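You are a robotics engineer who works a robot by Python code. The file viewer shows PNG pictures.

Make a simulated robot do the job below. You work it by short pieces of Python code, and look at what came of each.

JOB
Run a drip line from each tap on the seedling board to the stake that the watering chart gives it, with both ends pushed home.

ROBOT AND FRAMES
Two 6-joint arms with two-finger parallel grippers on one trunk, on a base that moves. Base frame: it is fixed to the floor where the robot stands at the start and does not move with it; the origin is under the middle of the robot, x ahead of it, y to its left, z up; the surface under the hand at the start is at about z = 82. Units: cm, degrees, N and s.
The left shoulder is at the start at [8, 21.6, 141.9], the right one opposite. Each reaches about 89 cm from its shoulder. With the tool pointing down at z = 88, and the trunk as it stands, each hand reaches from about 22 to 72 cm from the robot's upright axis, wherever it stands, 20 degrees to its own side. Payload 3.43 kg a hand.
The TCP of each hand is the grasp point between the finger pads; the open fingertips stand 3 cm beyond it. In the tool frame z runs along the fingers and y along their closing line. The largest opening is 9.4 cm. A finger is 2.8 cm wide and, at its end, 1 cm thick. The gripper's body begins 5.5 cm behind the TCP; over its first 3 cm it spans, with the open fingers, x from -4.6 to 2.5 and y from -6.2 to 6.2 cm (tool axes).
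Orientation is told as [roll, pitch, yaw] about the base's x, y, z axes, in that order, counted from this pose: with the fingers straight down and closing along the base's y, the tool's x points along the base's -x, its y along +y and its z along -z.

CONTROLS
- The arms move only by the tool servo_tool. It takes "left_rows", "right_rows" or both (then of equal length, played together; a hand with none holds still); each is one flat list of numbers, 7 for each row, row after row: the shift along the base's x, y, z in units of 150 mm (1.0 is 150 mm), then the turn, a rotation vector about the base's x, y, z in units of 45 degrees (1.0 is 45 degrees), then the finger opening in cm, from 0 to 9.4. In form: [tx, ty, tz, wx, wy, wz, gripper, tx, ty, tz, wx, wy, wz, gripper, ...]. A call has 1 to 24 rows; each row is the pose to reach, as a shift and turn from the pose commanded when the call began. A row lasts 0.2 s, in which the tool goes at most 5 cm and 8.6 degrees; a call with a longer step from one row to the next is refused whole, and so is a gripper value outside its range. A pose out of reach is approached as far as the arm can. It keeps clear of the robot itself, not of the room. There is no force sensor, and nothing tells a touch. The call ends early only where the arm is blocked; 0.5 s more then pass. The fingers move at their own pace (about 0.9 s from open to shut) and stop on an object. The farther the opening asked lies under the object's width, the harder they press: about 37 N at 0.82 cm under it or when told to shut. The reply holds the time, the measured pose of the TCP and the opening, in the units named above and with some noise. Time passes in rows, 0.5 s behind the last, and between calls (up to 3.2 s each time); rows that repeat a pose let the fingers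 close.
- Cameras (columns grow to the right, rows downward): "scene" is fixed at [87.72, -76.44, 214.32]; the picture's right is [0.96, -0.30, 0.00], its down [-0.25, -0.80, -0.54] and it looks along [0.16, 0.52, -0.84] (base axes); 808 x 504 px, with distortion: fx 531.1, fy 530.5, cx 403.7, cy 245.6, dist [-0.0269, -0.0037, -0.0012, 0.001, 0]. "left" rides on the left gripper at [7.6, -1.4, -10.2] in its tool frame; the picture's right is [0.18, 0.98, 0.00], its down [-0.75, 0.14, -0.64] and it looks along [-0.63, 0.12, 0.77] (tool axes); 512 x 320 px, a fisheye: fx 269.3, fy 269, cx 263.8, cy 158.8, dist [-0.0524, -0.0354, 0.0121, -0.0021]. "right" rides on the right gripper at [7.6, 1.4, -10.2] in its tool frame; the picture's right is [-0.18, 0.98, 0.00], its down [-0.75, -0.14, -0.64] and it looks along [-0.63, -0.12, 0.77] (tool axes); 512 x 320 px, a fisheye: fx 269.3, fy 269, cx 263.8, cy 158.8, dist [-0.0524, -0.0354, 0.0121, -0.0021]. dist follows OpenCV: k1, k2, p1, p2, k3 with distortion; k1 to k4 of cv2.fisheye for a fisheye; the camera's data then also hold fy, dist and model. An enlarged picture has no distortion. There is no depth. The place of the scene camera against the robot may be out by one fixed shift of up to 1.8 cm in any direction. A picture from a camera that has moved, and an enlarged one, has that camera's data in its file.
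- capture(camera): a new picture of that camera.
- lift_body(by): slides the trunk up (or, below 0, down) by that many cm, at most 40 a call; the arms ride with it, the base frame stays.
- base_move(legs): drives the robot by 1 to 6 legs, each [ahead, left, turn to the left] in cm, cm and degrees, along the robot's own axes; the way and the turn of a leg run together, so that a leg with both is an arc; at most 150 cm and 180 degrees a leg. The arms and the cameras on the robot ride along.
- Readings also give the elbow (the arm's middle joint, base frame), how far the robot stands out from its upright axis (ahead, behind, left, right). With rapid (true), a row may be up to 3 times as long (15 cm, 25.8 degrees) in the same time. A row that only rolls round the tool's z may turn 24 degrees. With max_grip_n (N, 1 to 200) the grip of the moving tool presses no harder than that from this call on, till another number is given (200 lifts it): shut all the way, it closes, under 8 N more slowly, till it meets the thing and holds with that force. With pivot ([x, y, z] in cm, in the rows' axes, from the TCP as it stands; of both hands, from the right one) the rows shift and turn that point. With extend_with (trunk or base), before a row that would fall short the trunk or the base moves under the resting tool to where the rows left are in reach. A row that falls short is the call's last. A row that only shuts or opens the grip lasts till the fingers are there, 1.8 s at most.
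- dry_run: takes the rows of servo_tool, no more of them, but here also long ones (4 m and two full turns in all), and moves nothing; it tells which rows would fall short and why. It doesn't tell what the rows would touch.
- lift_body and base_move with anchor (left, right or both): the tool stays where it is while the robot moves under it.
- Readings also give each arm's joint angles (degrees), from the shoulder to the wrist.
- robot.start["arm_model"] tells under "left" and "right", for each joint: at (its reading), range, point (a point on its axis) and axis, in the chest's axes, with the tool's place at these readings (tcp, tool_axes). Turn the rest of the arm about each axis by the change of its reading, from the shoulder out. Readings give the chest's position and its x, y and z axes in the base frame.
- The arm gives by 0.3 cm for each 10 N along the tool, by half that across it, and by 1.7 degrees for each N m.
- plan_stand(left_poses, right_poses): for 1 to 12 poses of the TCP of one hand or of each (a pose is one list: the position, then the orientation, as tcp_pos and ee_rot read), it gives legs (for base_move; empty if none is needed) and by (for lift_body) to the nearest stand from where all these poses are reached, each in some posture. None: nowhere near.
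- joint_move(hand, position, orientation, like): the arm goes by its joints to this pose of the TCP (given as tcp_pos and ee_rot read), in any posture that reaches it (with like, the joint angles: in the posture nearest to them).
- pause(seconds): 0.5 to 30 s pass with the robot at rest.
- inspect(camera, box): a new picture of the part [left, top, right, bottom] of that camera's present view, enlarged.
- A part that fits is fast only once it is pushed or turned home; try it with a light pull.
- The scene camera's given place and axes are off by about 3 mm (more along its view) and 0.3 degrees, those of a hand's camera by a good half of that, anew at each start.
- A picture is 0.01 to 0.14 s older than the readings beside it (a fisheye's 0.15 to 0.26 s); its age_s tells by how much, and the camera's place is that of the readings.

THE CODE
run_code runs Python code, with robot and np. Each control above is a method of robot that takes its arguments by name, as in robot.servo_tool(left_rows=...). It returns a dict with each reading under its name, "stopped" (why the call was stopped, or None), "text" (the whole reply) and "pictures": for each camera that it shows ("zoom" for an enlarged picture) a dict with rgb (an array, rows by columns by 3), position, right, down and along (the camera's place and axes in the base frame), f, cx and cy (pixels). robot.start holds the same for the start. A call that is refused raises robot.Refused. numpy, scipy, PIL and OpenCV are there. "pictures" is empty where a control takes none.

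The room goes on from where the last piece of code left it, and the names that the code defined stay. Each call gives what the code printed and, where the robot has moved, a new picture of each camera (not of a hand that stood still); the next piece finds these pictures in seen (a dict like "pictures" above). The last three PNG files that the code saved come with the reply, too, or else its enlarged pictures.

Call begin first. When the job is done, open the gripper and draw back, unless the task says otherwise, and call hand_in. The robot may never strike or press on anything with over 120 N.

Request:
begin()

```text
The code runs in /workdir/runs/start0.
clock: 0.0
left_tcp_pos: [50.34, 16.52, 93.49]
left_ee_rot: [0.1, 0.1, 0.0]
left_finger_gap: 9.39
left_joint angles: [-6.8, 12.3, 0.0, 96.5, 0.0, -108.8, 6.8]
left_elbow: [19.36, 20.26, 107.44]
right_tcp_pos: [56.31, -29.78, 93.48]
right_ee_rot: [0.0, 0.0, 0.0]
right_finger_gap: 9.38
right_joint angles: [9.7, 22.6, 0.0, 81.5, 0.0, -104.1, -9.7]
right_elbow: [25.29, -24.57, 109.9]
trunk travel left (down, up): [-75.0, 9.0]
robot x, y, heading: [0.08, 0.16, -0.1]
stands out: [61.0, 33.2, 30.4, 36.0]
chest position: [-0.05, -0.09, 141.8]
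chest axes: [[1.0, 0.0, -0.0002], [0.0, 1.0, 0.0], [0.0002, 0.0, 1.0]]
at 0 s; pictures: scene, right, left
```

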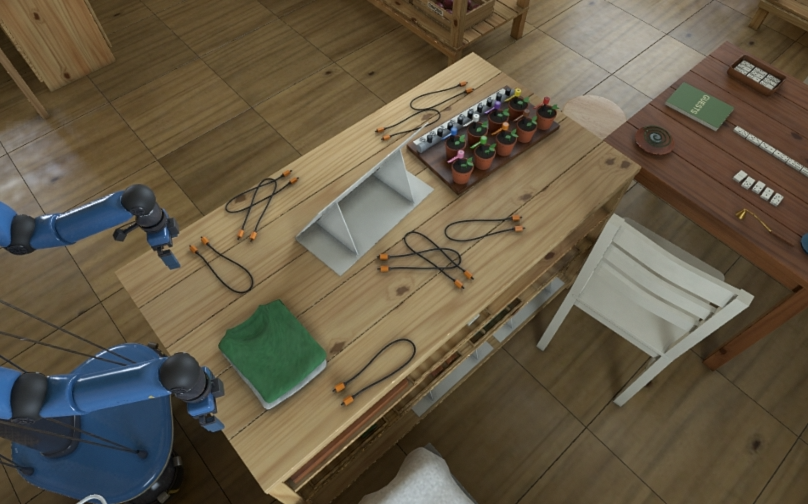

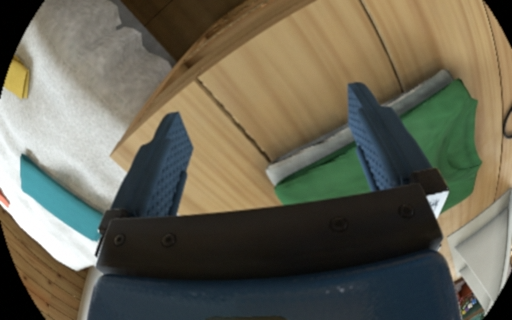

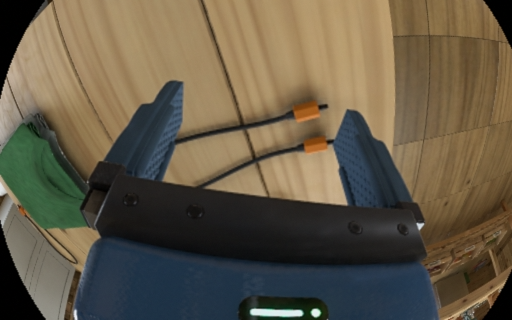

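```python
print(robot.start.keys())
print(robot.start['arm_model'])
r=robot.inspect(camera="scene", box=[400,70,570,200])
print(r['text'])
print({k:(v if k!='rgb' else v.shape) for k,v in r['pictures']['zoom'].items()})
r=robot.inspect(camera="scene", box=[280,130,450,290])
r=robot.inspect(camera="scene", box=[360,190,540,310])
```

```text
dict_keys(['stopped', 'text', 'clock', 'left_tcp_pos', 'left_ee_rot', 'left_finger_gap', 'left_joint angles', 'left_elbow', 'right_tcp_pos', 'right_ee_rot', 'right_finger_gap', 'right_joint angles', 'right_elbow', 'trunk travel left (down, up)', 'robot x, y, heading', 'stands out', 'chest position', 'chest axes', 'pictures', 'arm_model'])
{'left': {'at': [-6.76, 12.31, 0.0, 96.46, 0.0, -108.77, 6.76], 'range': [[-107.0, 107.0], [-66.0, 124.0], [0.0, 0.0], [2.0, 147.0], [-164.0, 164.0], [-115.0, 115.0], [-172.0, 172.0]], 'point': [[7.96, 21.57, 10.21], [7.97, 21.57, 0.02], [10.27, 21.29, -10.6], [19.24, 20.23, -34.6], [29.98, 18.96, -34.83], [50.28, 16.55, -27.87], [50.28, 16.55, -34.87]], 'axis': [[-0.0002, 0.0, 1.0], [-0.1177, -0.9931, 0.0], [0.0, 0.0, 0.0], [-0.1177, -0.9931, 0.0], [-0.9402, 0.1114, -0.322], [-0.1177, -0.9931, 0.0], [-0.0003, 0.0, 1.0]], 'slides': [False, False, False, False, False, False, False], 'tcp': [50.28, 16.55, -48.37], 'tool_axes': [[-1.0, 0.0, -0.0003], [0.0, 1.0, 0.0], [0.0003, 0.0, -1.0]]}, 'right': {'at': [9.68, 22.6, 0.0, 81.46, 0.0, -104.07, -9.68], 'range': [[-107.0, 107.0], [-66.0, 124.0], [0.0, 0.0], [2.0, 147.0], [-164.0, 164.0], [-115.0, 115.0], [-172.0, 172.0]], 'point': [[7.96, -21.56, 10.21], [7.97, -21.56, 0.02], [12.09, -22.26, -10.01], [25.07, -24.48, -32.01], [35.68, -26.28, -33.13], [56.32, -29.81, -27.87], [56.33, -29.81, -34.87]], 'axis': [[0.0002, 0.0, -1.0], [-0.1681, -0.9858, 0.0], [0.0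, 0.0, 0.0], [-0.1681, -0.9858, 0.0], [0.9562, -0.1631, 0.2433], [-0.1681, -0.9858, 0.0], [0.0002, -0.0001, -1.0]], 'slides': [False, False, False, False, False, False, False], 'tcp': [56.33, -29.81, -48.37], 'tool_axes': [[-1.0, 0.0, -0.0002], [0.0, 1.0, -0.0001], [0.0002, -0.0001, -1.0]]}}
3.88 times; it has an f, cx and cy of its own
{'position': array([ 87.72, -76.44, 214.32]), 'right': array([ 0.9553, -0.2955,  0.    ]), 'down': array([-0.2486, -0.8035, -0.5409]), 'along': array([ 0.1598,  0.5167, -0.8411]), 'f': 2058.1, 'cx': 87.7, 'cy': 683.5, 'age_s': 0.018, 'rgb': (507, 808, 3)}
at 0 s; pictures: 002_zoom.png, 003_zoom.png, 004_zoom.png
```

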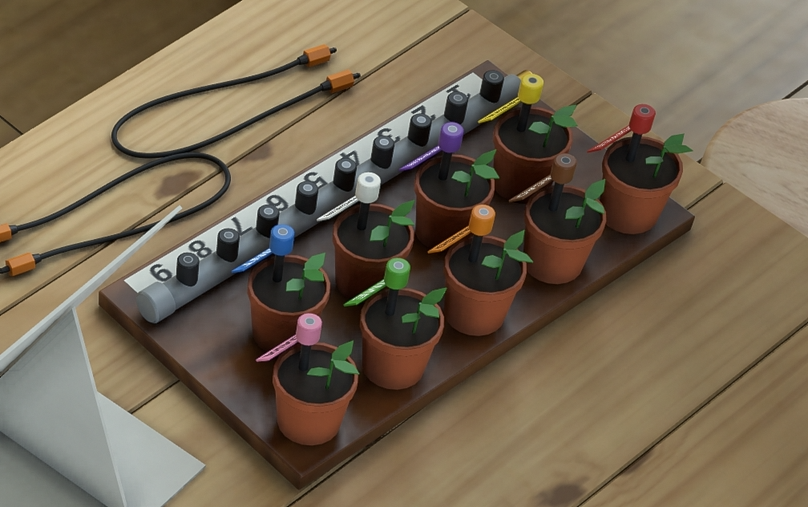

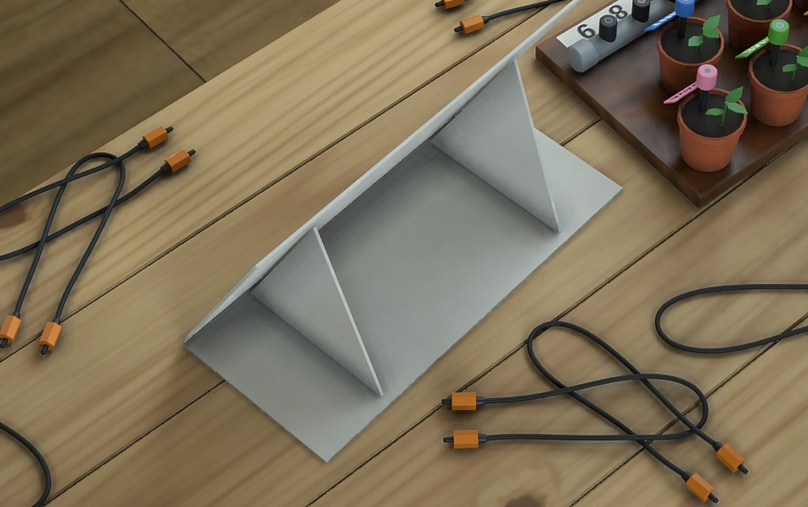

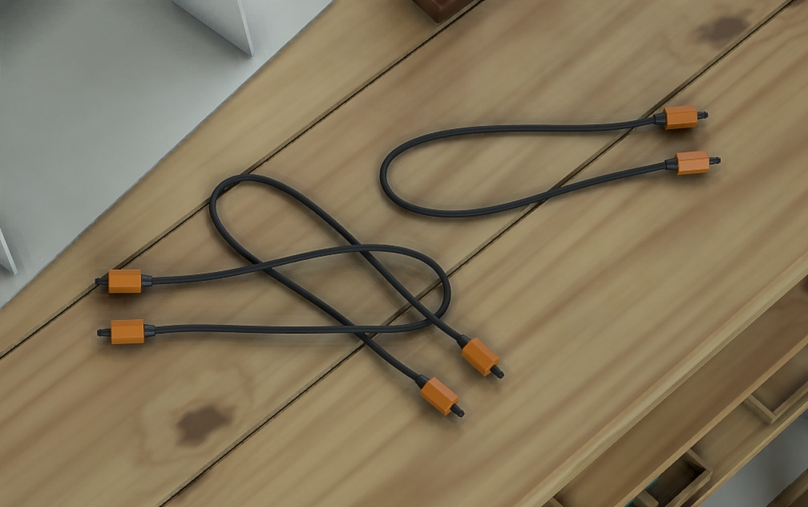

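```python
import cv2, math
from scipy.spatial.transform import Rotation as Rot
from PIL import Image, ImageDraw
np.set_printoptions(precision=2, suppress=True, linewidth=160)
S0=robot.start['pictures']
for k in S0: print(k,{a:(v if a!='rgb' else v.shape) for a,v in S0[k].items()})
def Kof(p): return np.array([[p['f'],0,p['cx']],[0,p.get('fy',p['f']),p['cy']],[0,0,1.]])
def Rcam(p): return np.array([p['right'],p['down'],p['along']],float).T
def ray(p,uv):
    uv=np.array(uv,float).reshape(-1,1,2)
    K=Kof(p); d=p.get('dist',None)
    if d is None: n=cv2.undistortPoints(uv,K,None)
    elif len(d)==4: n=cv2.fisheye.undistortPoints(uv,K,np.array(d,float))
    else: n=cv2.undistortPoints(uv,K,np.array(d,float))
    n=n.reshape(-1,2); v=np.c_[n,np.ones(len(n))]@Rcam(p).T
    return v/np.linalg.norm(v,axis=1)[:,None]
def onz(p,uv,z):
    v=ray(p,uv); o=np.array(p['position'],float)
    return (o+v*((z-o[2])/v[:,2])[:,None]).squeeze()
def proj(p,X):
    X=np.array(X,float).reshape(-1,3); c=(X-np.array(p['position']))@Rcam(p)
    K=Kof(p); d=p.get('dist',None)
    if d is None: uv=(c[:,:2]/c[:,2:])*[K[0,0],K[1,1]]+K[:2,2]
    elif len(d)==4:
        r=np.hypot(c[:,0],c[:,1])+1e-12; th=np.arctan2(r,c[:,2]); td=th*(1+d[0]*th**2+d[1]*th**4+d[2]*th**6+d[3]*th**8)
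        uv=c[:,:2]/r[:,None]*td[:,None]*[K[0,0],K[1,1]]+K[:2,2]
    else: uv=cv2.projectPoints(c,np.zeros(3),np.zeros(3),K,np.array(d,float))[0].reshape(-1,2)
    return uv.squeeze()
sc=S0['scene']
print('table',onz(sc,[[116,272],[474,53],[641,166],[270,492]],82))
print('board',onz(sc,[[407,146],[507,85],[560,124],[459,194]],83))
print('chart',onz(sc,[[296,239],[341,275],[433,190]],82))
print('plugs',onz(sc,[[194,249],[204,240],[241,235],[253,236],[287,174],[294,180],[379,131],[386,137],[463,84],[468,91],[383,257],[384,269],[469,275],[459,284],[515,218],[518,228],[340,387],[348,400]],82.7))
print('chair',onz(sc,[[565,105],[600,95],[625,115]],45))
```

```text
scene {'position': array([ 87.72, -76.44, 214.32]), 'right': array([ 0.96, -0.3 ,  0.  ]), 'down': array([-0.25, -0.8 , -0.54]), 'along': array([ 0.16,  0.52, -0.84]), 'f': 531.1, 'cx': 403.7, 'cy': 245.6, 'fy': 530.5, 'dist': array([-0.03, -0.  , -0.  ,  0.  ,  0.  ]), 'model': 'radial', 'age_s': 0.018, 'rgb': (504, 808, 3)}
right {'position': array([ 48.87, -28.41, 103.48]), 'right': array([ 0.18,  0.98, -0.  ]), 'down': array([ 0.75, -0.14,  0.64]), 'along': array([ 0.63, -0.12, -0.77]), 'f': 269.3, 'cx': 263.8, 'cy': 158.8, 'fy': 269.0, 'dist': array([-0.05, -0.04,  0.01, -0.  ]), 'model': 'fisheye', 'age_s': 0.172, 'rgb': (320, 512, 3)}
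left {'position': array([ 42.78,  15.14, 103.6 ]), 'right': array([-0.18,  0.98,  0.  ]), 'down': array([0.75, 0.14, 0.64]), 'along': array([ 0.63,  0.12, -0.77]), 'f': 269.3, 'cx': 263.8, 'cy': 158.8, 'fy': 269.0, 'dist': array([-0.05, -0.04,  0.01, -0.  ]), 'model': 'fisheye', 'age_s': 0.21, 'rgb': (320, 512, 3)}
table [[ 30.49  20.73  82.  ]
 [165.15  81.7   82.  ]
 [196.75  11.52  82.  ]
 [ 63.55 -50.48  82.  ]]
board [[125.44  41.78  83.  ]
 [169.45  59.88  83.  ]
 [179.07  36.05  83.  ]
 [134.93  17.5   83.  ]]
chart [[ 82.78  16.6   82.  ]
 [ 92.75   0.58  82.  ]
 [127.96  22.17  82.  ]]
plugs [[ 53.26  21.52  82.7 ]
 [ 56.43  23.88  82.7 ]
 [ 67.28  22.4   82.7 ]
 [ 70.68  20.98  82.7 ]
 [ 84.81  41.88  82.7 ]
 [ 86.51  38.72  82.7 ]
 [118.44  51.54  82.7 ]
 [119.95  48.12  82.7 ]
 [154.38  65.44  82.7 ]
 [154.78  61.37  82.7 ]
 [105.81   2.43  82.7 ]
 [104.97  -1.54  82.7 ]
 [127.53 -10.59  82.7 ]
 [123.8  -12.49  82.7 ]
 [148.11   3.95  82.7 ]
 [147.48   0.26  82.7 ]
 [ 84.82 -31.4   82.7 ]
 [ 85.94 -35.2   82.7 ]]
chair [[213.19  79.    45.  ]
 [231.95  80.31  45.  ]
 [236.39  65.16  45.  ]]
at 0 s; pictures: none, as the robot has not moved
```

```python
r=robot.inspect(camera="scene", box=[170,150,330,310])
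r=robot.inspect(camera="scene", box=[0,0,560,300])
r=robot.inspect(camera="left", box=[270,80,360,170])
```

```text
at 0 s; pictures: 005_zoom.png, 006_zoom.png, 007_zoom.png
```

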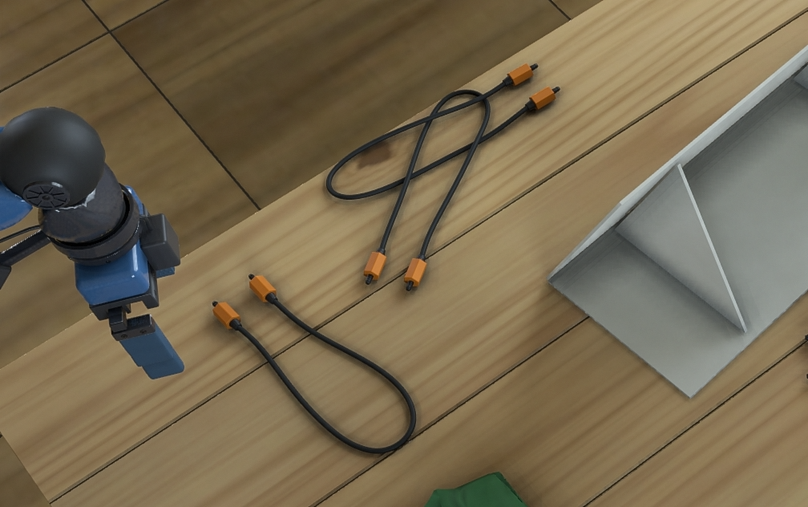

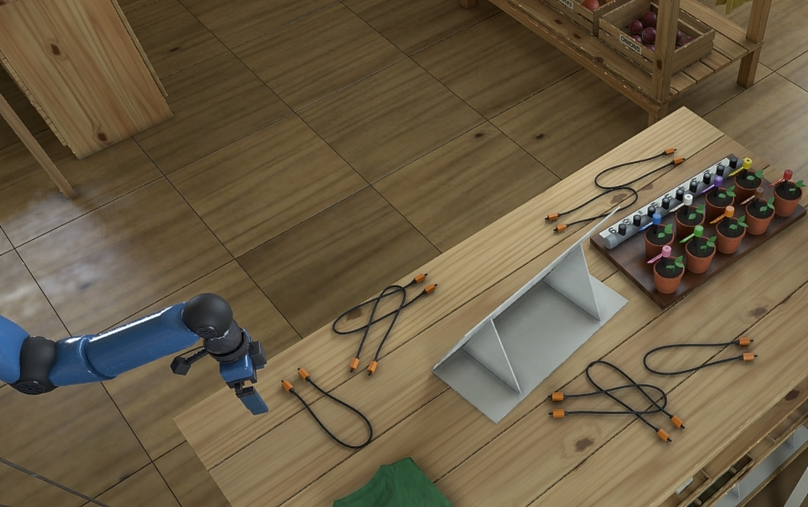

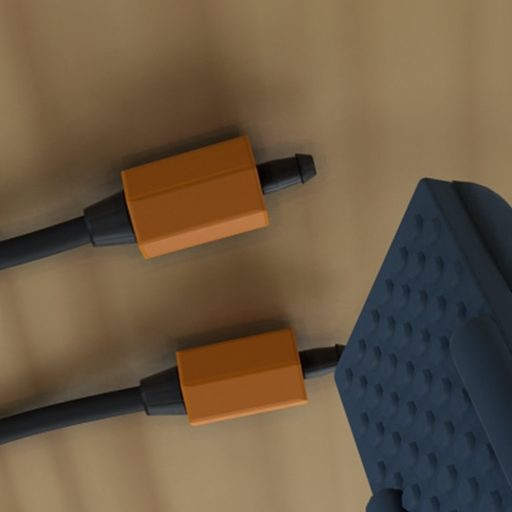

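```python
import time
O=np.array([30.49,20.73]); ang=math.radians(24.6)
U=np.array([math.cos(ang),math.sin(ang)]); V=np.array([-U[1],U[0]])
def T(p): p=np.array(p,float); q=p.copy(); d=p[...,:2]-O; q[...,0]=d@U; q[...,1]=d@V; return q
def W(q): q=np.array(q,float); p=q.copy(); p[...,:2]=O+q[...,0:1]*U+q[...,1:2]*V; return p
print('table',T(onz(sc,[[116,272],[474,53],[641,166],[270,492]],82)))
print('robot',T([0,0,0]))
print('easel',T(onz(sc,[[46,117],[54,89],[115,62]],0)))
print('shelf',T(onz(sc,[[455,68],[517,38],[370,5]],0)))
print('chair legs',T(onz(sc,[[541,348],[619,404]],0)), 'top',T(onz(sc,[[613,215],[752,298]],90)))
print('table2',T(onz(sc,[[606,140],[726,42],[808,285]],75)),T(onz(sc,[[712,366]],0)))
print('sofa',T(onz(sc,[[420,447],[365,495],[478,503]],45)))
print('stool',T(onz(sc,[[565,105],[600,95],[625,115]],45)))
print('board',T(onz(sc,[[407,146],[507,85],[560,124],[459,194]],83)))
print('chart',T(onz(sc,[[296,239],[341,275],[433,190]],82)))
print('base',onz(sc,[[165,350],[172,420],[160,490],[120,345],[70,370]],25))
# top-down orthophoto of the table
def ortho(p,z,u0,u1,v0,v1,s=6):
    us=np.arange(u0,u1,1/s); vs=np.arange(v1,v0,-1/s)
    uu,vv=np.meshgrid(us,vs); P=W(np.stack([uu,vv,np.full_like(uu,z)],-1)).reshape(-1,3)
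    uv=proj(p,P).reshape(len(vs),len(us),2).astype(np.float32)
    im=cv2.remap(np.ascontiguousarray(p['rgb']),uv[...,0],uv[...,1],cv2.INTER_CUBIC)
    return im
im=ortho(sc,82.3,-10,160,-90,10,6)
for u in range(0,160,10): cv2.putText(im,str(u),(int((u+10)*6)-8,12),0,0.4,(255,255,255),1); cv2.line(im,(int((u+10)*6),14),(int((u+10)*6),22),(255,255,255))
for v in range(-80,10,10): cv2.putText(im,str(v),(0,int((10-v)*6)+4),0,0.4,(255,255,255),1)
Image.fromarray(im).save('o.png')
r=robot.inspect(camera="scene", box=[90,170,220,290])
Image.fromarray(r['pictures']['zoom']['rgb']).save('g.png')
r=robot.inspect(camera="scene", box=[0,320,260,504])
Image.fromarray(r['pictures']['zoom']['rgb']).save('b.png')
```

```text
table [[ -0.    -0.    82.  ]
 [147.81  -0.62  82.  ]
 [147.34 -77.58  82.  ]
 [  0.42 -78.51  82.  ]]
robot [-36.35  -6.16   0.  ]
easel [[  7.76 194.65   0.  ]
 [ 20.67 215.18   0.  ]
 [ 59.53 213.25   0.  ]]
shelf [[213.17  66.25   0.  ]
 [263.89  60.64   0.  ]
 [216.28 151.46   0.  ]]
chair legs [[ 112.42  -87.45    0.  ]
 [ 117.44 -124.42    0.  ]] top [[ 117.11  -85.15   90.  ]
 [ 122.44 -126.29   90.  ]]
table2 [[ 155.49  -60.15   75.  ]
 [ 240.3   -59.78   75.  ]
 [ 152.77 -137.4    75.  ]] [ 160.03 -141.38    0.  ]
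sofa [[  38.96  -88.98   45.  ]
 [  17.72  -88.24   45.  ]
 [  40.83 -111.79   45.  ]]
stool [[190.37 -23.08  45.  ]
 [207.97 -29.69  45.  ]
 [205.71 -45.31  45.  ]]
board [[ 95.09 -20.38  83.  ]
 [142.64 -22.24  83.  ]
 [141.47 -47.92  83.  ]
 [ 93.61 -46.41  83.  ]]
chart [[ 45.82 -25.52  82.  ]
 [ 48.22 -44.24  82.  ]
 [ 89.22 -39.26  82.  ]]
base [[ 23.31  21.56  25.  ]
 [ 23.89  -6.    25.  ]
 [ 18.21 -28.28  25.  ]
 [  6.77  28.65  25.  ]
 [-11.69  23.78  25.  ]]
at 0 s; pictures: o.png, g.png, b.png
```

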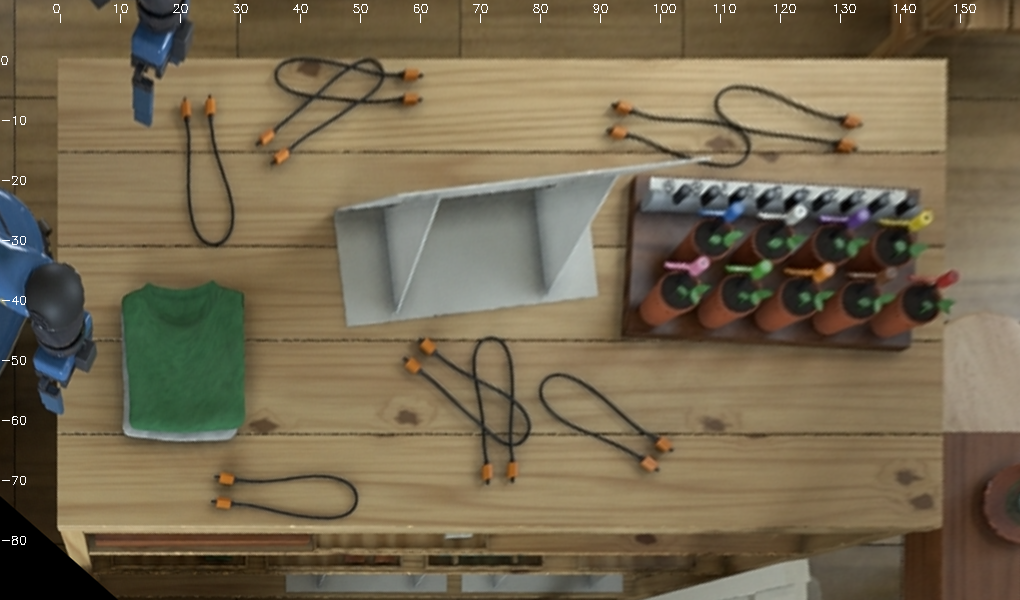

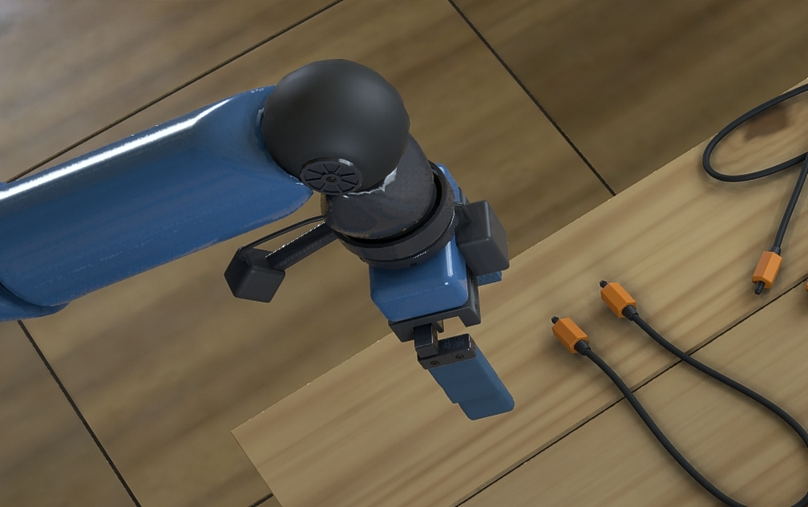

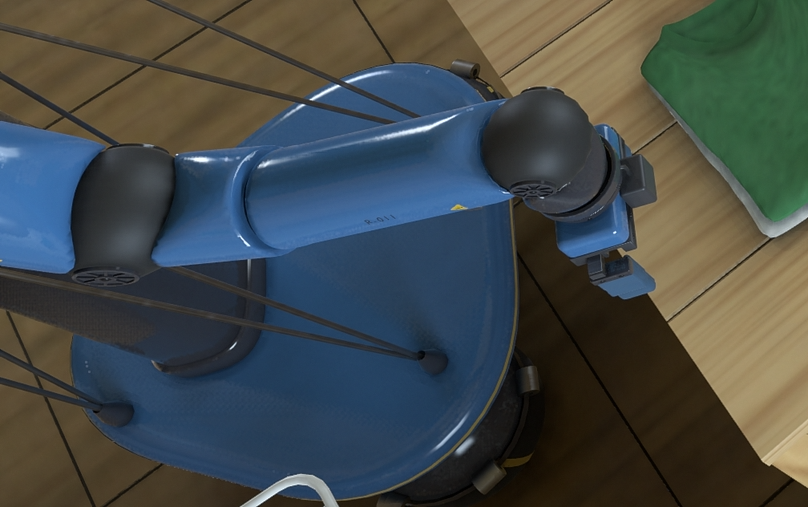

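```python
lib=r'''
import numpy as np, cv2, math, time, pickle
from scipy.spatial.transform import Rotation as Rot
from scipy.optimize import least_squares
from PIL import Image
def Rz(a): return Rot.from_euler('z',a,degrees=True).as_matrix()
def Ry(a): return Rot.from_euler('y',a,degrees=True).as_matrix()
def Rx(a): return Rot.from_euler('x',a,degrees=True).as_matrix()
def unit(v): v=np.array(v,float); return v/np.linalg.norm(v)
R0=np.diag([-1.,1,-1]); HEAD=-65.4
RW=Rz(HEAD); OW=np.array([30.49,20.73,0])      # work frame: X into the table from its long side, Y along it
def b2w(p): return (np.array(p,float)-OW)@RW
def w2b(p): return np.array(p,float)@RW.T+OW
def eul2R(e): return RW.T@Rot.from_euler('xyz',e,degrees=True).as_matrix()@R0
def R2eul(R): return Rot.from_matrix(RW@R@R0.T).as_euler('xyz',degrees=True)
def ori(az,tilt=0,spin=0): return Rz(az)@Ry(-tilt)@R0@Rz(spin)
def angd(A,B): return np.degrees(Rot.from_matrix(A@B.T).magnitude())
def wp(p):
    q=dict(p); q['position']=b2w(p['position'])
    for k in ('right','down','along'): q[k]=np.array(p[k])@RW
    return q
class St: pass
if 'st' not in globals():
    st=St(); st.cmd={}; st.grip={'left':9.4,'right':9.4}; st.r=None
HS=('left','right')
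def upd(r,reset=False):
    if 'left_tcp_pos' in r: st.r=r
    if reset or r.get('stopped'):
        for h in HS: st.cmd[h]=meas(h)
    return r
def meas(h): return b2w(st.r[h+'_tcp_pos']),eul2R(st.r[h+'_ee_rot'])
def joints(h): return np.array(st.r[h+'_joint angles'],float)
def gap(h): return st.r[h+'_finger_gap']
def rob():
    x,y,a=st.r['robot x, y, heading']; p=b2w([x,y,0]); return np.array([p[0],p[1],(a-HEAD+180)%360-180])
def chest(): return b2w(st.r['chest position']), RW.T@np.array(st.r['chest axes']).T
def show():
    print('t',st.r['clock'],'robot',rob(),'chest',chest()[0],'stopped',st.r['stopped'])
    for h in HS:
        p,R=meas(h); print(' ',h,p,'z',R[:,2],'x',R[:,0],'gap',gap(h),'q',joints(h),'err',p-st.cmd[h][0],round(angd(R,st.cmd[h][1]),2))
AM=robot.start['arm_model']
JI=[0,1,3,4,5,6]
def _rod(a,t):
    K=np.array([[0,-a[2],a[1]],[a[2],0,-a[0]],[-a[1],a[0],0]]); return np.eye(3)+math.sin(t)*K+(1-math.cos(t))*K@K
_A={h:dict(ax=[unit(AM[h]['axis'][i]) for i in JI],pt=[np.array(AM[h]['point'][i]) for i in JI],at=np.array(AM[h]['at'])[JI],rg=np.array(AM[h]['range'])[JI],tcp=np.array(AM[h]['tcp']),R=Rot.from_matrix(np.array(AM[h]['tool_axes']).T).as_matrix()) for h in HS}
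def fk(h,q,full=False):
    m=_A[h]; R=np.eye(3); t=np.zeros(3); ax=[];pt=[]
    for i in range(6):
        ax.append(R@m['ax'][i]); pt.append(R@m['pt'][i]+t)
        Q=_rod(m['ax'][i],math.radians(q[i]-m['at'][i])); t=t+R@(m['pt'][i]-Q@m['pt'][i]); R=R@Q
    p=R@m['tcp']+t; Rt=R@m['R']
    return (p,Rt,np.array(ax),np.array(pt)) if full else (p,Rt)
def ik1(h,p,R,q0,it=40):
    q=np.array(q0,float); rg=_A[h]['rg']
    for _ in range(it):
        pp,RR,ax,pt=fk(h,q,True); e=np.r_[p-pp,20*cv2.Rodrigues(R@RR.T)[0].ravel()]
        if np.linalg.norm(e)<0.02: return q,True
        J=np.vstack([np.cross(ax,pp-pt).T,20*ax.T]); dq=np.degrees(J.T@np.linalg.solve(J@J.T+0.3*np.eye(6),e))
        q=np.clip(q+dq*min(1,25/max(1e-9,abs(dq).max())),rg[:,0],rg[:,1])
    return q,False
def tochest(p,R,ch=None):
    c,C=chest() if ch is None else ch
    return C.T@(np.array(p,float)-c),C.T@R
def iks(h,p,R,ch=None):
    pc,Rc=tochest(p,R,ch); out=[]
    for s in ([0,20,80,0,-80,0],[0,20,80,90,-70,-90],[0,20,80,-90,-70,90],[0,20,80,90,70,90],[0,20,80,-90,70,-90],[0,20,80,0,60,0],[0,20,80,60,-70,120],[0,20,80,-60,-70,-120],[0,20,80,150,70,0],[0,20,80,-150,70,0]):
        q,ok=ik1(h,pc,Rc,s)
        if ok and not any(abs(q-o).max()<3 for o in out): out.append(q)
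    return out
def marg(h,q): rg=_A[h]['rg']; return min((q-rg[:,0]).min(),(rg[:,1]-q).min())
def interp(a,b,s): return a[0]+(b[0]-a[0])*s, Rot.from_rotvec(Rot.from_matrix(b[1]@a[1].T).as_rotvec()*s).as_matrix()@a[1]
def track(h,poses,q0=None,ch=None):
    q=joints(h)[JI] if q0 is None else q0; worst=99; jump=0
    for i,(p,R) in enumerate(poses):
        pc,Rc=tochest(p,R,ch); q2,ok=ik1(h,pc,Rc,q)
        if not ok: return False,i,q2,worst,jump
        jump=max(jump,abs(q2-q).max()); q=q2; worst=min(worst,marg(h,q))
    return True,len(poses),q,worst,jump
def play(paths,grips=None,check=True,**kw):
    """paths: {hand:[(p,R),...]} one pose per row, work frame"""
    n=max(len(v) for v in paths.values()); grips=grips or {}
    paths={h:list(v)+[v[-1]]*(n-len(v)) for h,v in paths.items()}
    if check:
        for h in paths:
            t=track(h,paths[h])
            if not t[0]: raise RuntimeError('IK fails for %s at row %d of %d q=%s'%(h,t[1],n,t[2]))
    for i0 in range(0,n,24):
        args={}
        for h,v in paths.items():
            p0,Ra=st.cmd[h]; rows=[]; g=grips.get(h,st.grip[h])
            for p,R in v[i0:i0+24]:
                rows+=list(RW@(p-p0)/15)+list(RW@Rot.from_matrix(R@Ra.T).as_rotvec(degrees=True)/45)+[g]
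            args[h+'_rows']=[float(x) for x in rows]
        r=robot.servo_tool(**args,**kw)
        for h,v in paths.items():
            st.cmd[h]=v[i0:i0+24][-1]; st.grip[h]=grips.get(h,st.grip[h])
        upd(r)
        if r['stopped']:
            print('STOPPED',r['text']); raise RuntimeError('stopped: '+str(r['stopped']))
    return r
def seg(a,b,v=3.,w=6.,n=None):
    if n is None: n=max(1,int(math.ceil(max(np.linalg.norm(b[0]-a[0])/v,angd(a[1],b[1])/w))))
    return [interp(a,b,(i+1)/n) for i in range(n)]
def _tg(h,t,prev):
    p,R=t if isinstance(t,tuple) else (t,None)
    return (prev[0] if p is None else np.array(p,float)),(prev[1] if R is None else R)
def go(left=None,right=None,v=3.,w=6.,gl=None,gr=None,hold=0,**kw):
    tg={h:_tg(h,t,st.cmd[h]) for h,t in (('left',left),('right',right)) if t is not None}
    n=max(len(seg(st.cmd[h],tg[h],v,w)) for h in tg)
    g={h:x for h,x in (('left',gl),('right',gr)) if x is not None}
    return play({h:seg(st.cmd[h],tg[h],n=n)+[tg[h]]*hold for h in tg},g,**kw)
def mv(h,p=None,R=None,g=None,**kw):
    return go(**{h:(p,R),'g'+h[0]:g},**kw)
def via(h,pts,g=None,v=3.,w=6.,**kw):
    a=st.cmd[h]; P=[]
    for t in pts: b=_tg(h,t,a); P+=seg(a,b,v,w); a=b
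    return play({h:P},{} if g is None else {h:g},**kw)
def rel(h,d,**kw): return mv(h,st.cmd[h][0]+np.array(d,float),**kw)
def grip(h,g,n=3,**kw): return play({h:[st.cmd[h]]*n},{h:g},check=False,**kw)
def lift(by,**kw): return upd(robot.lift_body(by=float(by),**kw),True)
def drive(X,Y,H,**kw):
    x,y,a=rob(); d=Rz(-a)@np.array([X-x,Y-y,0]); t=(H-a+180)%360-180
    r=upd(robot.base_move(legs=[[float(d[0]),float(d[1]),float(t)]],**kw),True)
    if r['stopped']: print(r['text']); raise RuntimeError('base stopped')
    return r
def jm(h,p,R,q=None):
    kw={} if q is None else dict(like=[float(x) for x in np.insert(q,2,0)])
    r=robot.joint_move(hand=h,position=[float(x) for x in w2b(p)],orientation=[float(x) for x in R2eul(R)],**kw)
    upd(r); st.cmd[h]=meas(h) if r['stopped'] else (np.array(p,float),R)
    if r['stopped']: print(r['text']); raise RuntimeError('jm stopped')
    return r
def cap(c):
    r=robot.capture(camera=c); return wp(r['pictures'][c])
def zoom(c,box):
    r=robot.inspect(camera=c,box=[int(round(x)) for x in box]); return wp(r['pictures']['zoom'])
def save(p,name,s=1):
    im=p['rgb'] if isinstance(p,dict) else p
    if s!=1: im=cv2.resize(np.ascontiguousarray(im),None,fx=s,fy=s,interpolation=cv2.INTER_CUBIC)
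    Image.fromarray(im).save(name)
'''
open('lib1.py','w').write(lib); exec(lib)
upd(robot.start,True); show()
for h in HS:
    p,R=fk(h,joints(h)[JI]); c,C=chest(); print(c+C@p)
SC=wp(S0['scene'])
a=-HEAD
go(left=(b2w([42,20,116]),ori(a,20)),right=(b2w([42,-20,116]),ori(a,20)))
show(); print(st.r['text'])
```

```text
t 0.0 robot [  6.04 -36.21  65.3 ] chest [  6.22 -36.44 141.8 ] stopped None
  left [12.09 16.3  93.49] z [-0. -0. -1.] x [-0.42 -0.91  0.  ] gap 9.39 q [  -6.8   12.3    0.    96.5    0.  -108.8    6.8] err [0. 0. 0.] 0.0
  right [56.67  2.45 93.48] z [ 0.  0. -1.] x [-0.42 -0.91  0.  ] gap 9.38 q [   9.7   22.6    0.    81.5    0.  -104.1   -9.7] err [0. 0. 0.] 0.0
[12.12 16.14 93.43]
[56.78  2.36 93.44]
Traceback (most recent call last):
  File "code5", line 148, in <module>
    go(left=(b2w([42,20,116]),ori(a,20)),right=(b2w([42,-20,116]),ori(a,20)))
    ~~^^^^^^^^^^^^^^^^^^^^^^^^^^^^^^^^^^^^^^^^^^^^^^^^^^^^^^^^^^^^^^^^^^^^^^^
RuntimeError: IK fails for left at row 2 of 10 q=[  -5.94    8.94  113.76   -0.76 -115.      5.56]
at 0 s; pictures: none, as the robot has not moved
```

```python
lift(8)
a=-HEAD
go(left=(b2w([54,20,106]),ori(a,30)),right=(b2w([54,-22,106]),ori(a,30)))
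go(left=(b2w([50,20,122]),ori(a,50)),right=(b2w([50,-20,122]),ori(a,50)))
show(); print(st.r['text'])
```

```text
t 5.4 robot [  6.04 -36.21  65.3 ] chest [  6.16 -36.41 149.76] stopped None
  left [  8.79  17.4  122.09] z [ 0.32  0.7  -0.64] x [-0.27 -0.58 -0.77] gap 9.39 q [ -3.3  -1.3   0.  141.   -2.4 -89.5   2.1] err [ 0.01 -0.04  0.09] 0.35
  right [ 45.61   0.52 121.92] z [ 0.32  0.7  -0.64] x [-0.27 -0.58 -0.77] gap 9.38 q [ -2.1  -1.5   0.  140.9  -1.6 -89.4   1.3] err [ 0.45 -0.26 -0.08] 0.1
clock: 5.4
left_tcp_pos: [49.97, 19.98, 122.09]
left_ee_rot: [-0.1, -50.3, -0.1]
left_finger_gap: 9.39
left_joint angles: [-3.3, -1.3, 0.0, 141.0, -2.4, -89.5, 2.1]
left_elbow: [10.71, 21.36, 113.47]
right_tcp_pos: [49.95, -20.52, 121.92]
right_ee_rot: [0.0, -50.0, 0.1]
right_finger_gap: 9.38
right_joint angles: [-2.1, -1.5, 0.0, 140.9, -1.6, -89.4, 1.3]
right_elbow: [10.84, -21.51, 113.59]
left joints allow a turn about the tool's z of: [170.0, -170.0]
right joints allow a turn about the tool's z of: [170.0, -170.0]
trunk travel left (down, up): [-83.0, 1.0]
robot x, y, heading: [0.08, 0.16, -0.1]
stands out: [53.2, 33.2, 30.4, 30.5]
chest position: [-0.05, -0.03, 149.76]
chest axes: [[1.0, 0.0, -0.0001], [0.0, 1.0, 0.0], [0.0001, 0.0, 1.0]]
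at 5 s; pictures: scene, right, left
```

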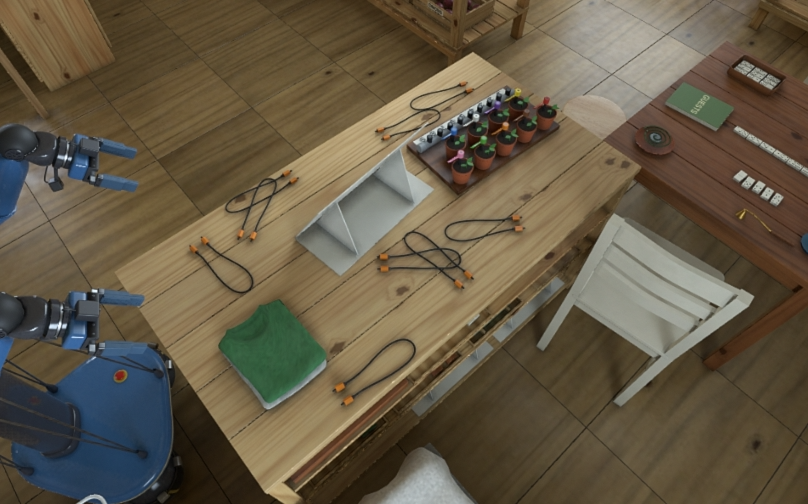

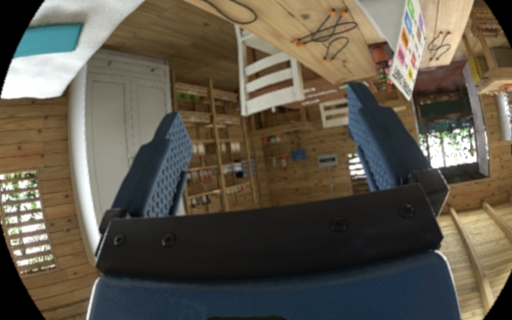

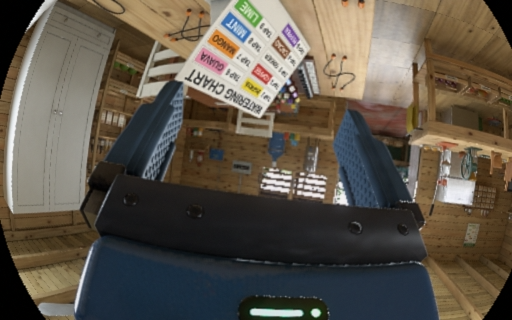

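```python
drive(-20,-38,65); print(rob())
drive(-48,-12,65); print(rob())
drive(-48,60,0); show()
```

```text
[-19.76 -38.17  65.1 ]
[-48.07 -11.84  65.4 ]
clock: 19.2
left_tcp_pos: [99.15, 32.64, 122.14]
left_ee_rot: [-0.2, -50.2, -51.0]
left_finger_gap: 9.39
left_joint angles: [-3.3, -1.4, 0.0, 141.0, -2.4, -89.4, 2.2]
left_elbow: [75.64, 64.08, 113.56]
right_tcp_pos: [67.63, 7.19, 121.93]
right_ee_rot: [0.0, -50.0, -51.0]
right_finger_gap: 9.38
right_joint angles: [-2.0, -1.5, 0.0, 140.9, -1.5, -89.4, 1.3]
right_elbow: [42.24, 37.14, 113.34]
trunk travel left (down, up): [-83.0, 1.0]
robot x, y, heading: [52.21, 59.06, -51.2]
stands out: [53.2, 37.9, 30.5, 37.7]
chest position: [52.27, 58.88, 149.73]
chest axes: [[0.6282, -0.778, -0.0002], [0.778, 0.6282, 0.0], [0.0001, -0.0001, 1.0]]
stopped in leg 1: the robot was blocked (the scanner: something stands in the base's way); the commanded pose is now the measured one
Traceback (most recent call last):
  File "code7", line 3, in <module>
    drive(-48,60,0); show()
    ~~~~~^^^^^^^^^^
RuntimeError: base stopped
at 19 s; pictures: scene, right, left
```

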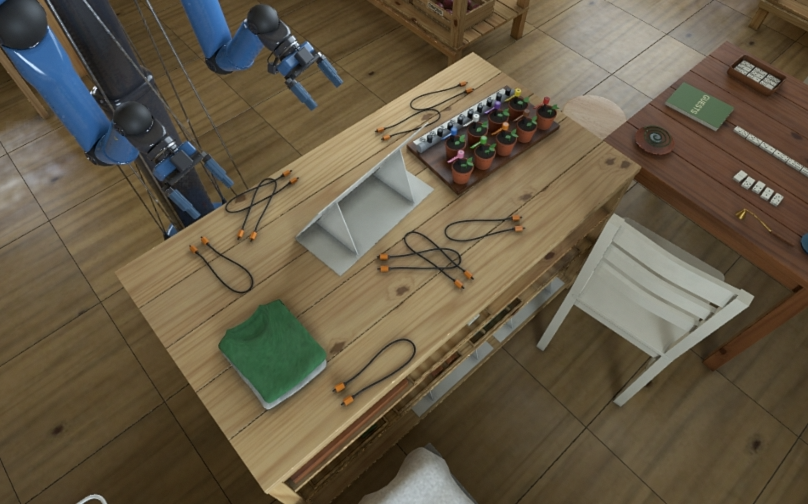

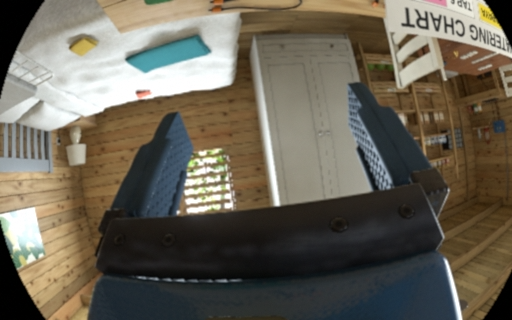

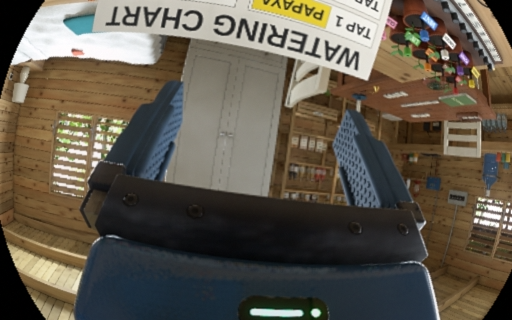

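```python
def drive(X,Y,H=None,**kw):
    x,y,a=rob(); d=Rz(-a)@np.array([X-x,Y-y,0]); legs=[]
    if np.hypot(d[0],d[1])>0.3: legs.append([float(d[0]),float(d[1]),0.])
    if H is not None:
        t=(H-a+180)%360-180
        if abs(t)>0.7: legs.append([0.,0.,float(t)])
    if not legs: return
    r=upd(robot.base_move(legs=legs,**kw),True)
    if r['stopped']: print(r['text']); raise RuntimeError('base stopped')
    return r
print(rob())
drive(-46,36,0); print(rob())
drive(-46,50,0)
mv('left',[4,68,122],ori(0,15)) if track('left',seg(st.cmd['left'],(np.array([4,68,122.]),ori(0,15))))[0] else print('no')
show()
```

```text
[-25.81  35.7   14.2 ]
[-46.22  35.72   0.  ]
no
t 23.9 robot [-45.92  50.33  -0.1 ] chest [-45.87  49.54 149.8 ] stopped None
  left [  4.06  69.55 122.35] z [ 0.77 -0.   -0.64] x [-0.64  0.   -0.77] gap 9.39 q [ -3.3  -1.4   0.  141.   -2.4 -89.4   2.2] err [0. 0. 0.] 0.0
  right [  3.95  29.06 121.92] z [ 0.77  0.   -0.64] x [-0.64  0.   -0.77] gap 9.38 q [ -2.   -1.5   0.  140.9  -1.5 -89.4   1.3] err [0. 0. 0.] 0.0
at 24 s; pictures: scene, right, left
```

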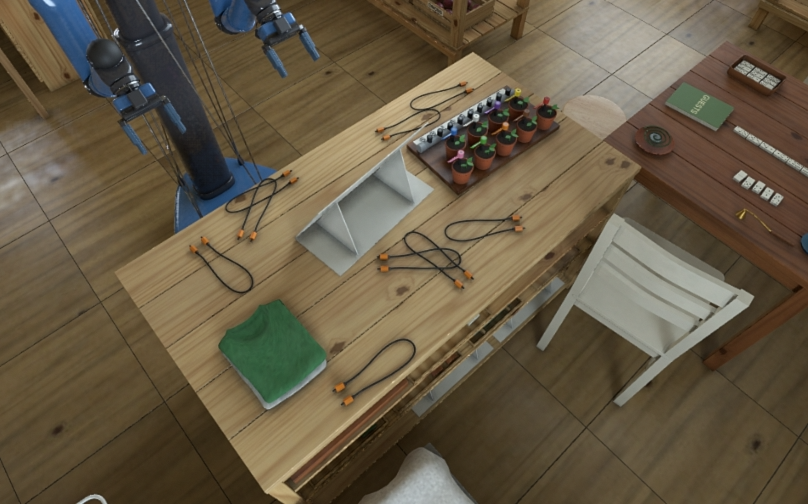

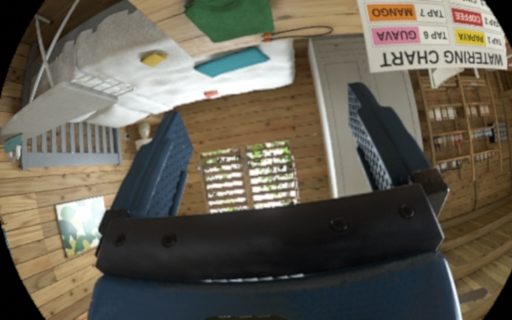

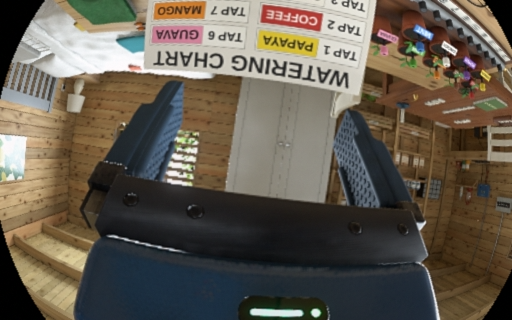

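```python
mv('left',[8,66,102],ori(0,35))
p=cap('left'); save(np.rot90(p['rgb'],2).copy(),'a.png',2)
z=zoom('left',[110,0,400,220]); save(np.rot90(z['rgb'],2).copy(),'b.png',1.5)
show()
```

```text
t 26.0 robot [-45.91  50.39  -0.1 ] chest [-45.85  50.07 149.83] stopped None
  left [  7.92  66.65 101.66] z [ 0.58 -0.   -0.82] x [-0.82 -0.   -0.58] gap 9.39 q [ -8.   -1.4   0.  106.9  -4.7 -70.7   8.4] err [-0.08  0.65 -0.34] 0.39
  right [  4.02  29.32 121.99] z [ 0.77 -0.   -0.64] x [-0.64  0.   -0.77] gap 9.38 q [ -2.   -1.5   0.  140.9  -1.5 -89.4   1.3] err [0.07 0.25 0.07] 0.14
at 26 s; pictures: scene, right, left, a.png, b.png
```

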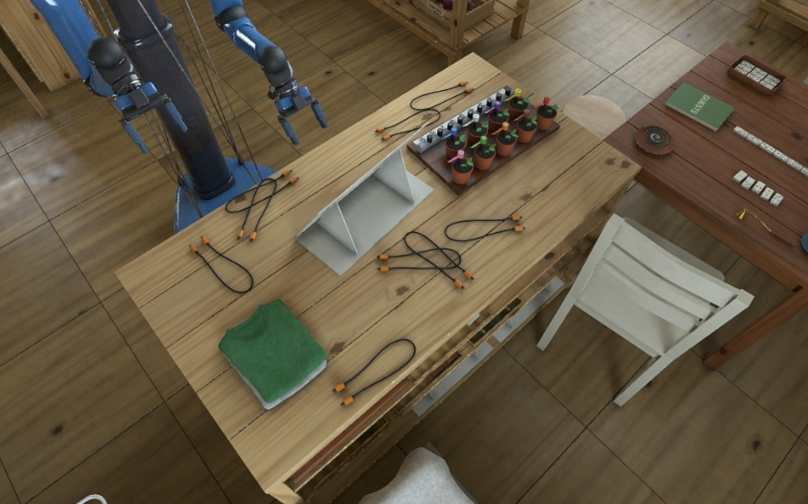

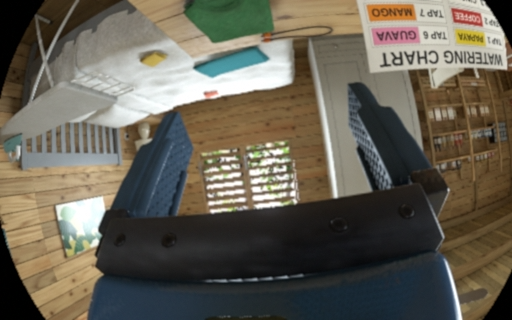

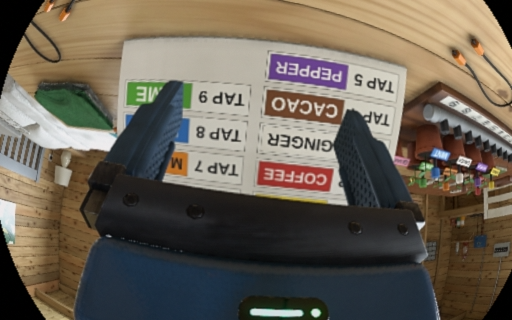

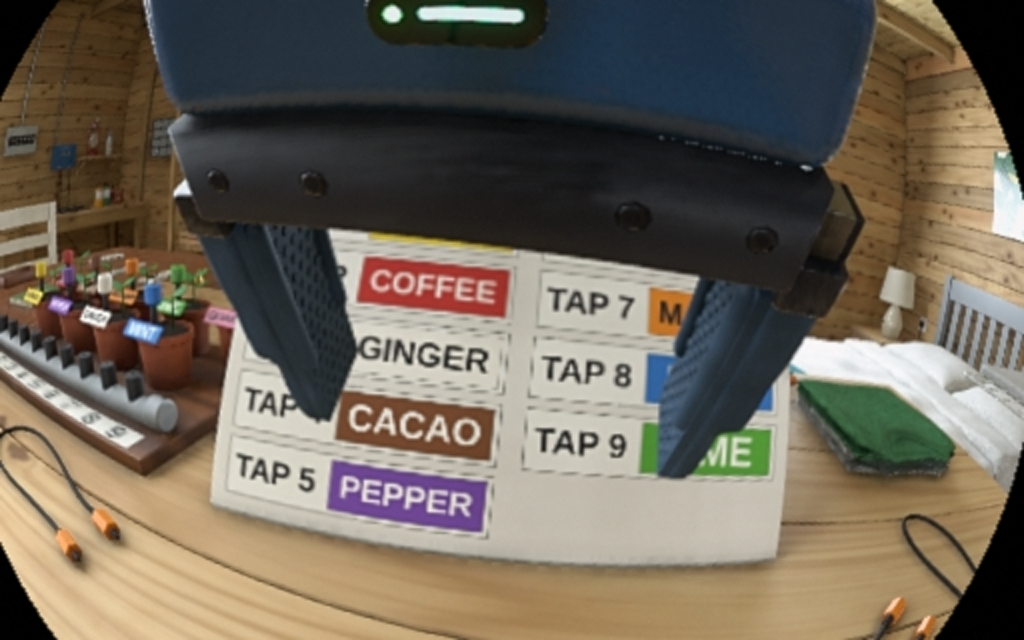

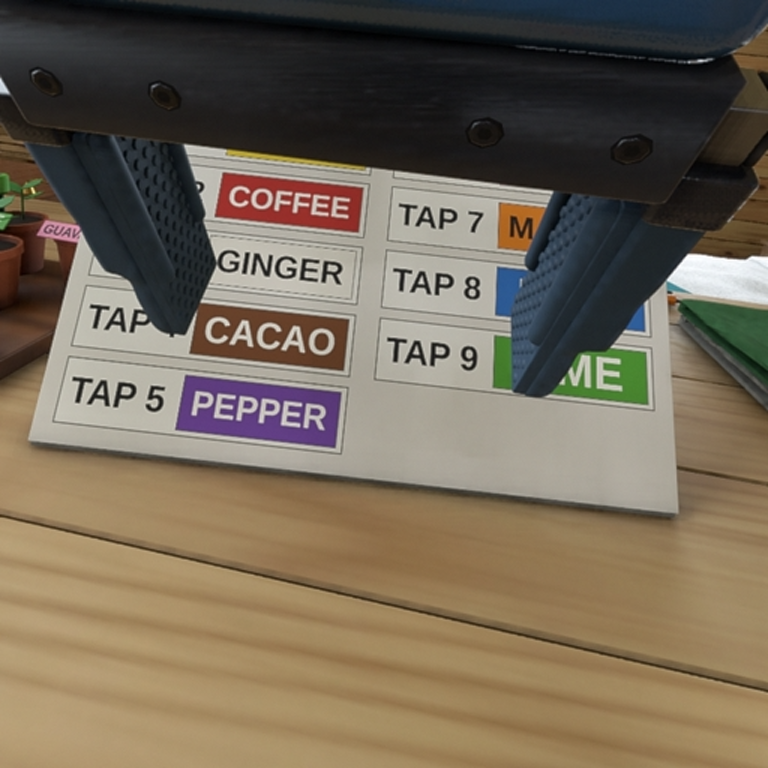

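```python
mv('left',[0,66,112],ori(0,32))
z=zoom('left',[150,0,380,200]); save(np.rot90(z['rgb'],2).copy(),'b.png',1.5)
mv('left',[4,70,118],ori(0,40))
drive(-46,118); upd(robot.pause(seconds=3),True); show()
```

```text
t 36.4 robot [-46.12 117.76   0.5 ] chest [-46.27 117.79 149.93] stopped None
  left [  3.63 138.21 117.81] z [ 0.64  0.   -0.77] x [-0.77 -0.   -0.64] gap 9.39 q [ -2.6   0.3   0.  135.1  -1.7 -95.4   1.9] err [0. 0. 0.] 0.0
  right [  3.81  97.3  122.03] z [ 0.77  0.   -0.64] x [-0.64 -0.   -0.77] gap 9.38 q [ -2.   -1.5   0.  140.9  -1.5 -89.4   1.3] err [0. 0. 0.] 0.0
at 36 s; pictures: scene, right, left, b.png
```

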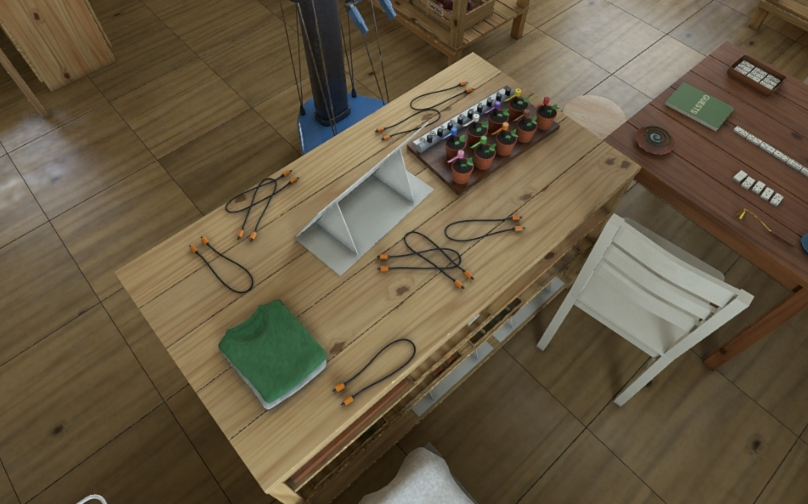

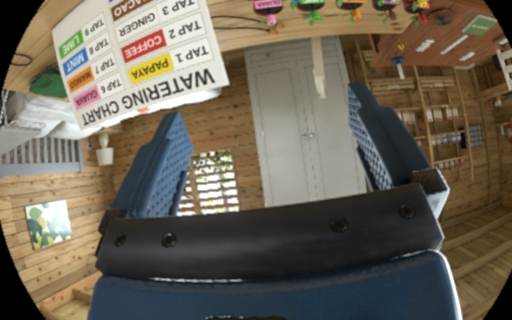

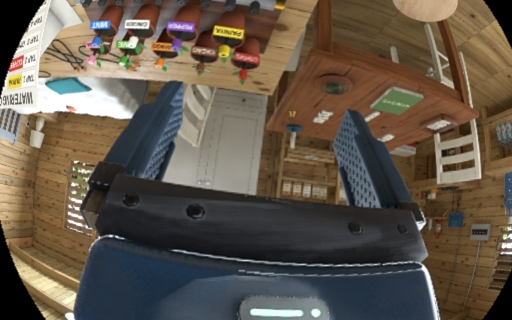

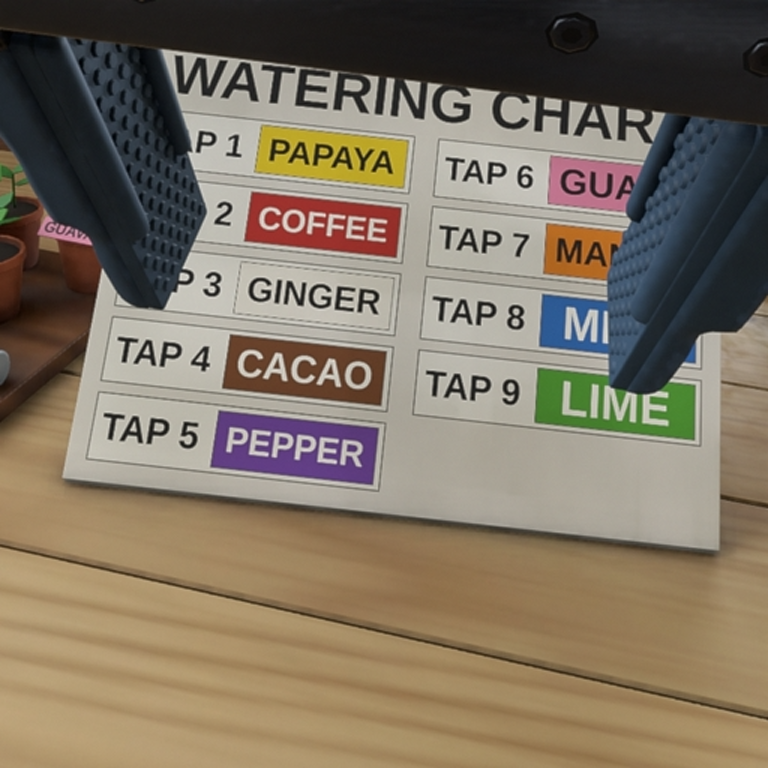

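```python
drive(-38,118); upd(robot.pause(seconds=2),True)
mv('left',[20,120,108],ori(0,5),hold=3)
p=cap('left'); save(np.rot90(p['rgb'],2).copy(),'a.png',2)
z=zoom('left',[180,0,350,170]); save(np.rot90(z['rgb'],2).copy(),'b.png',1.5)
show()
```

```text
t 43.2 robot [-38.29 117.82   0.3 ] chest [-38.12 117.94 149.9 ] stopped None
  left [ 20.01 120.27 107.75] z [ 0.09  0.   -1.  ] x [-1.    0.   -0.09] gap 9.39 q [ -21.8   29.5    0.    81.9   -2.  -106.7   20.8] err [ 0.01  0.27 -0.25] 0.17
  right [ 11.92  97.46 122.08] z [ 0.77  0.   -0.64] x [-0.64 -0.   -0.77] gap 9.38 q [ -2.   -1.5   0.  140.9  -1.5 -89.4   1.3] err [ 0.03 -0.03 -0.02] 0.1
at 43 s; pictures: scene, right, left, a.png, b.png
```

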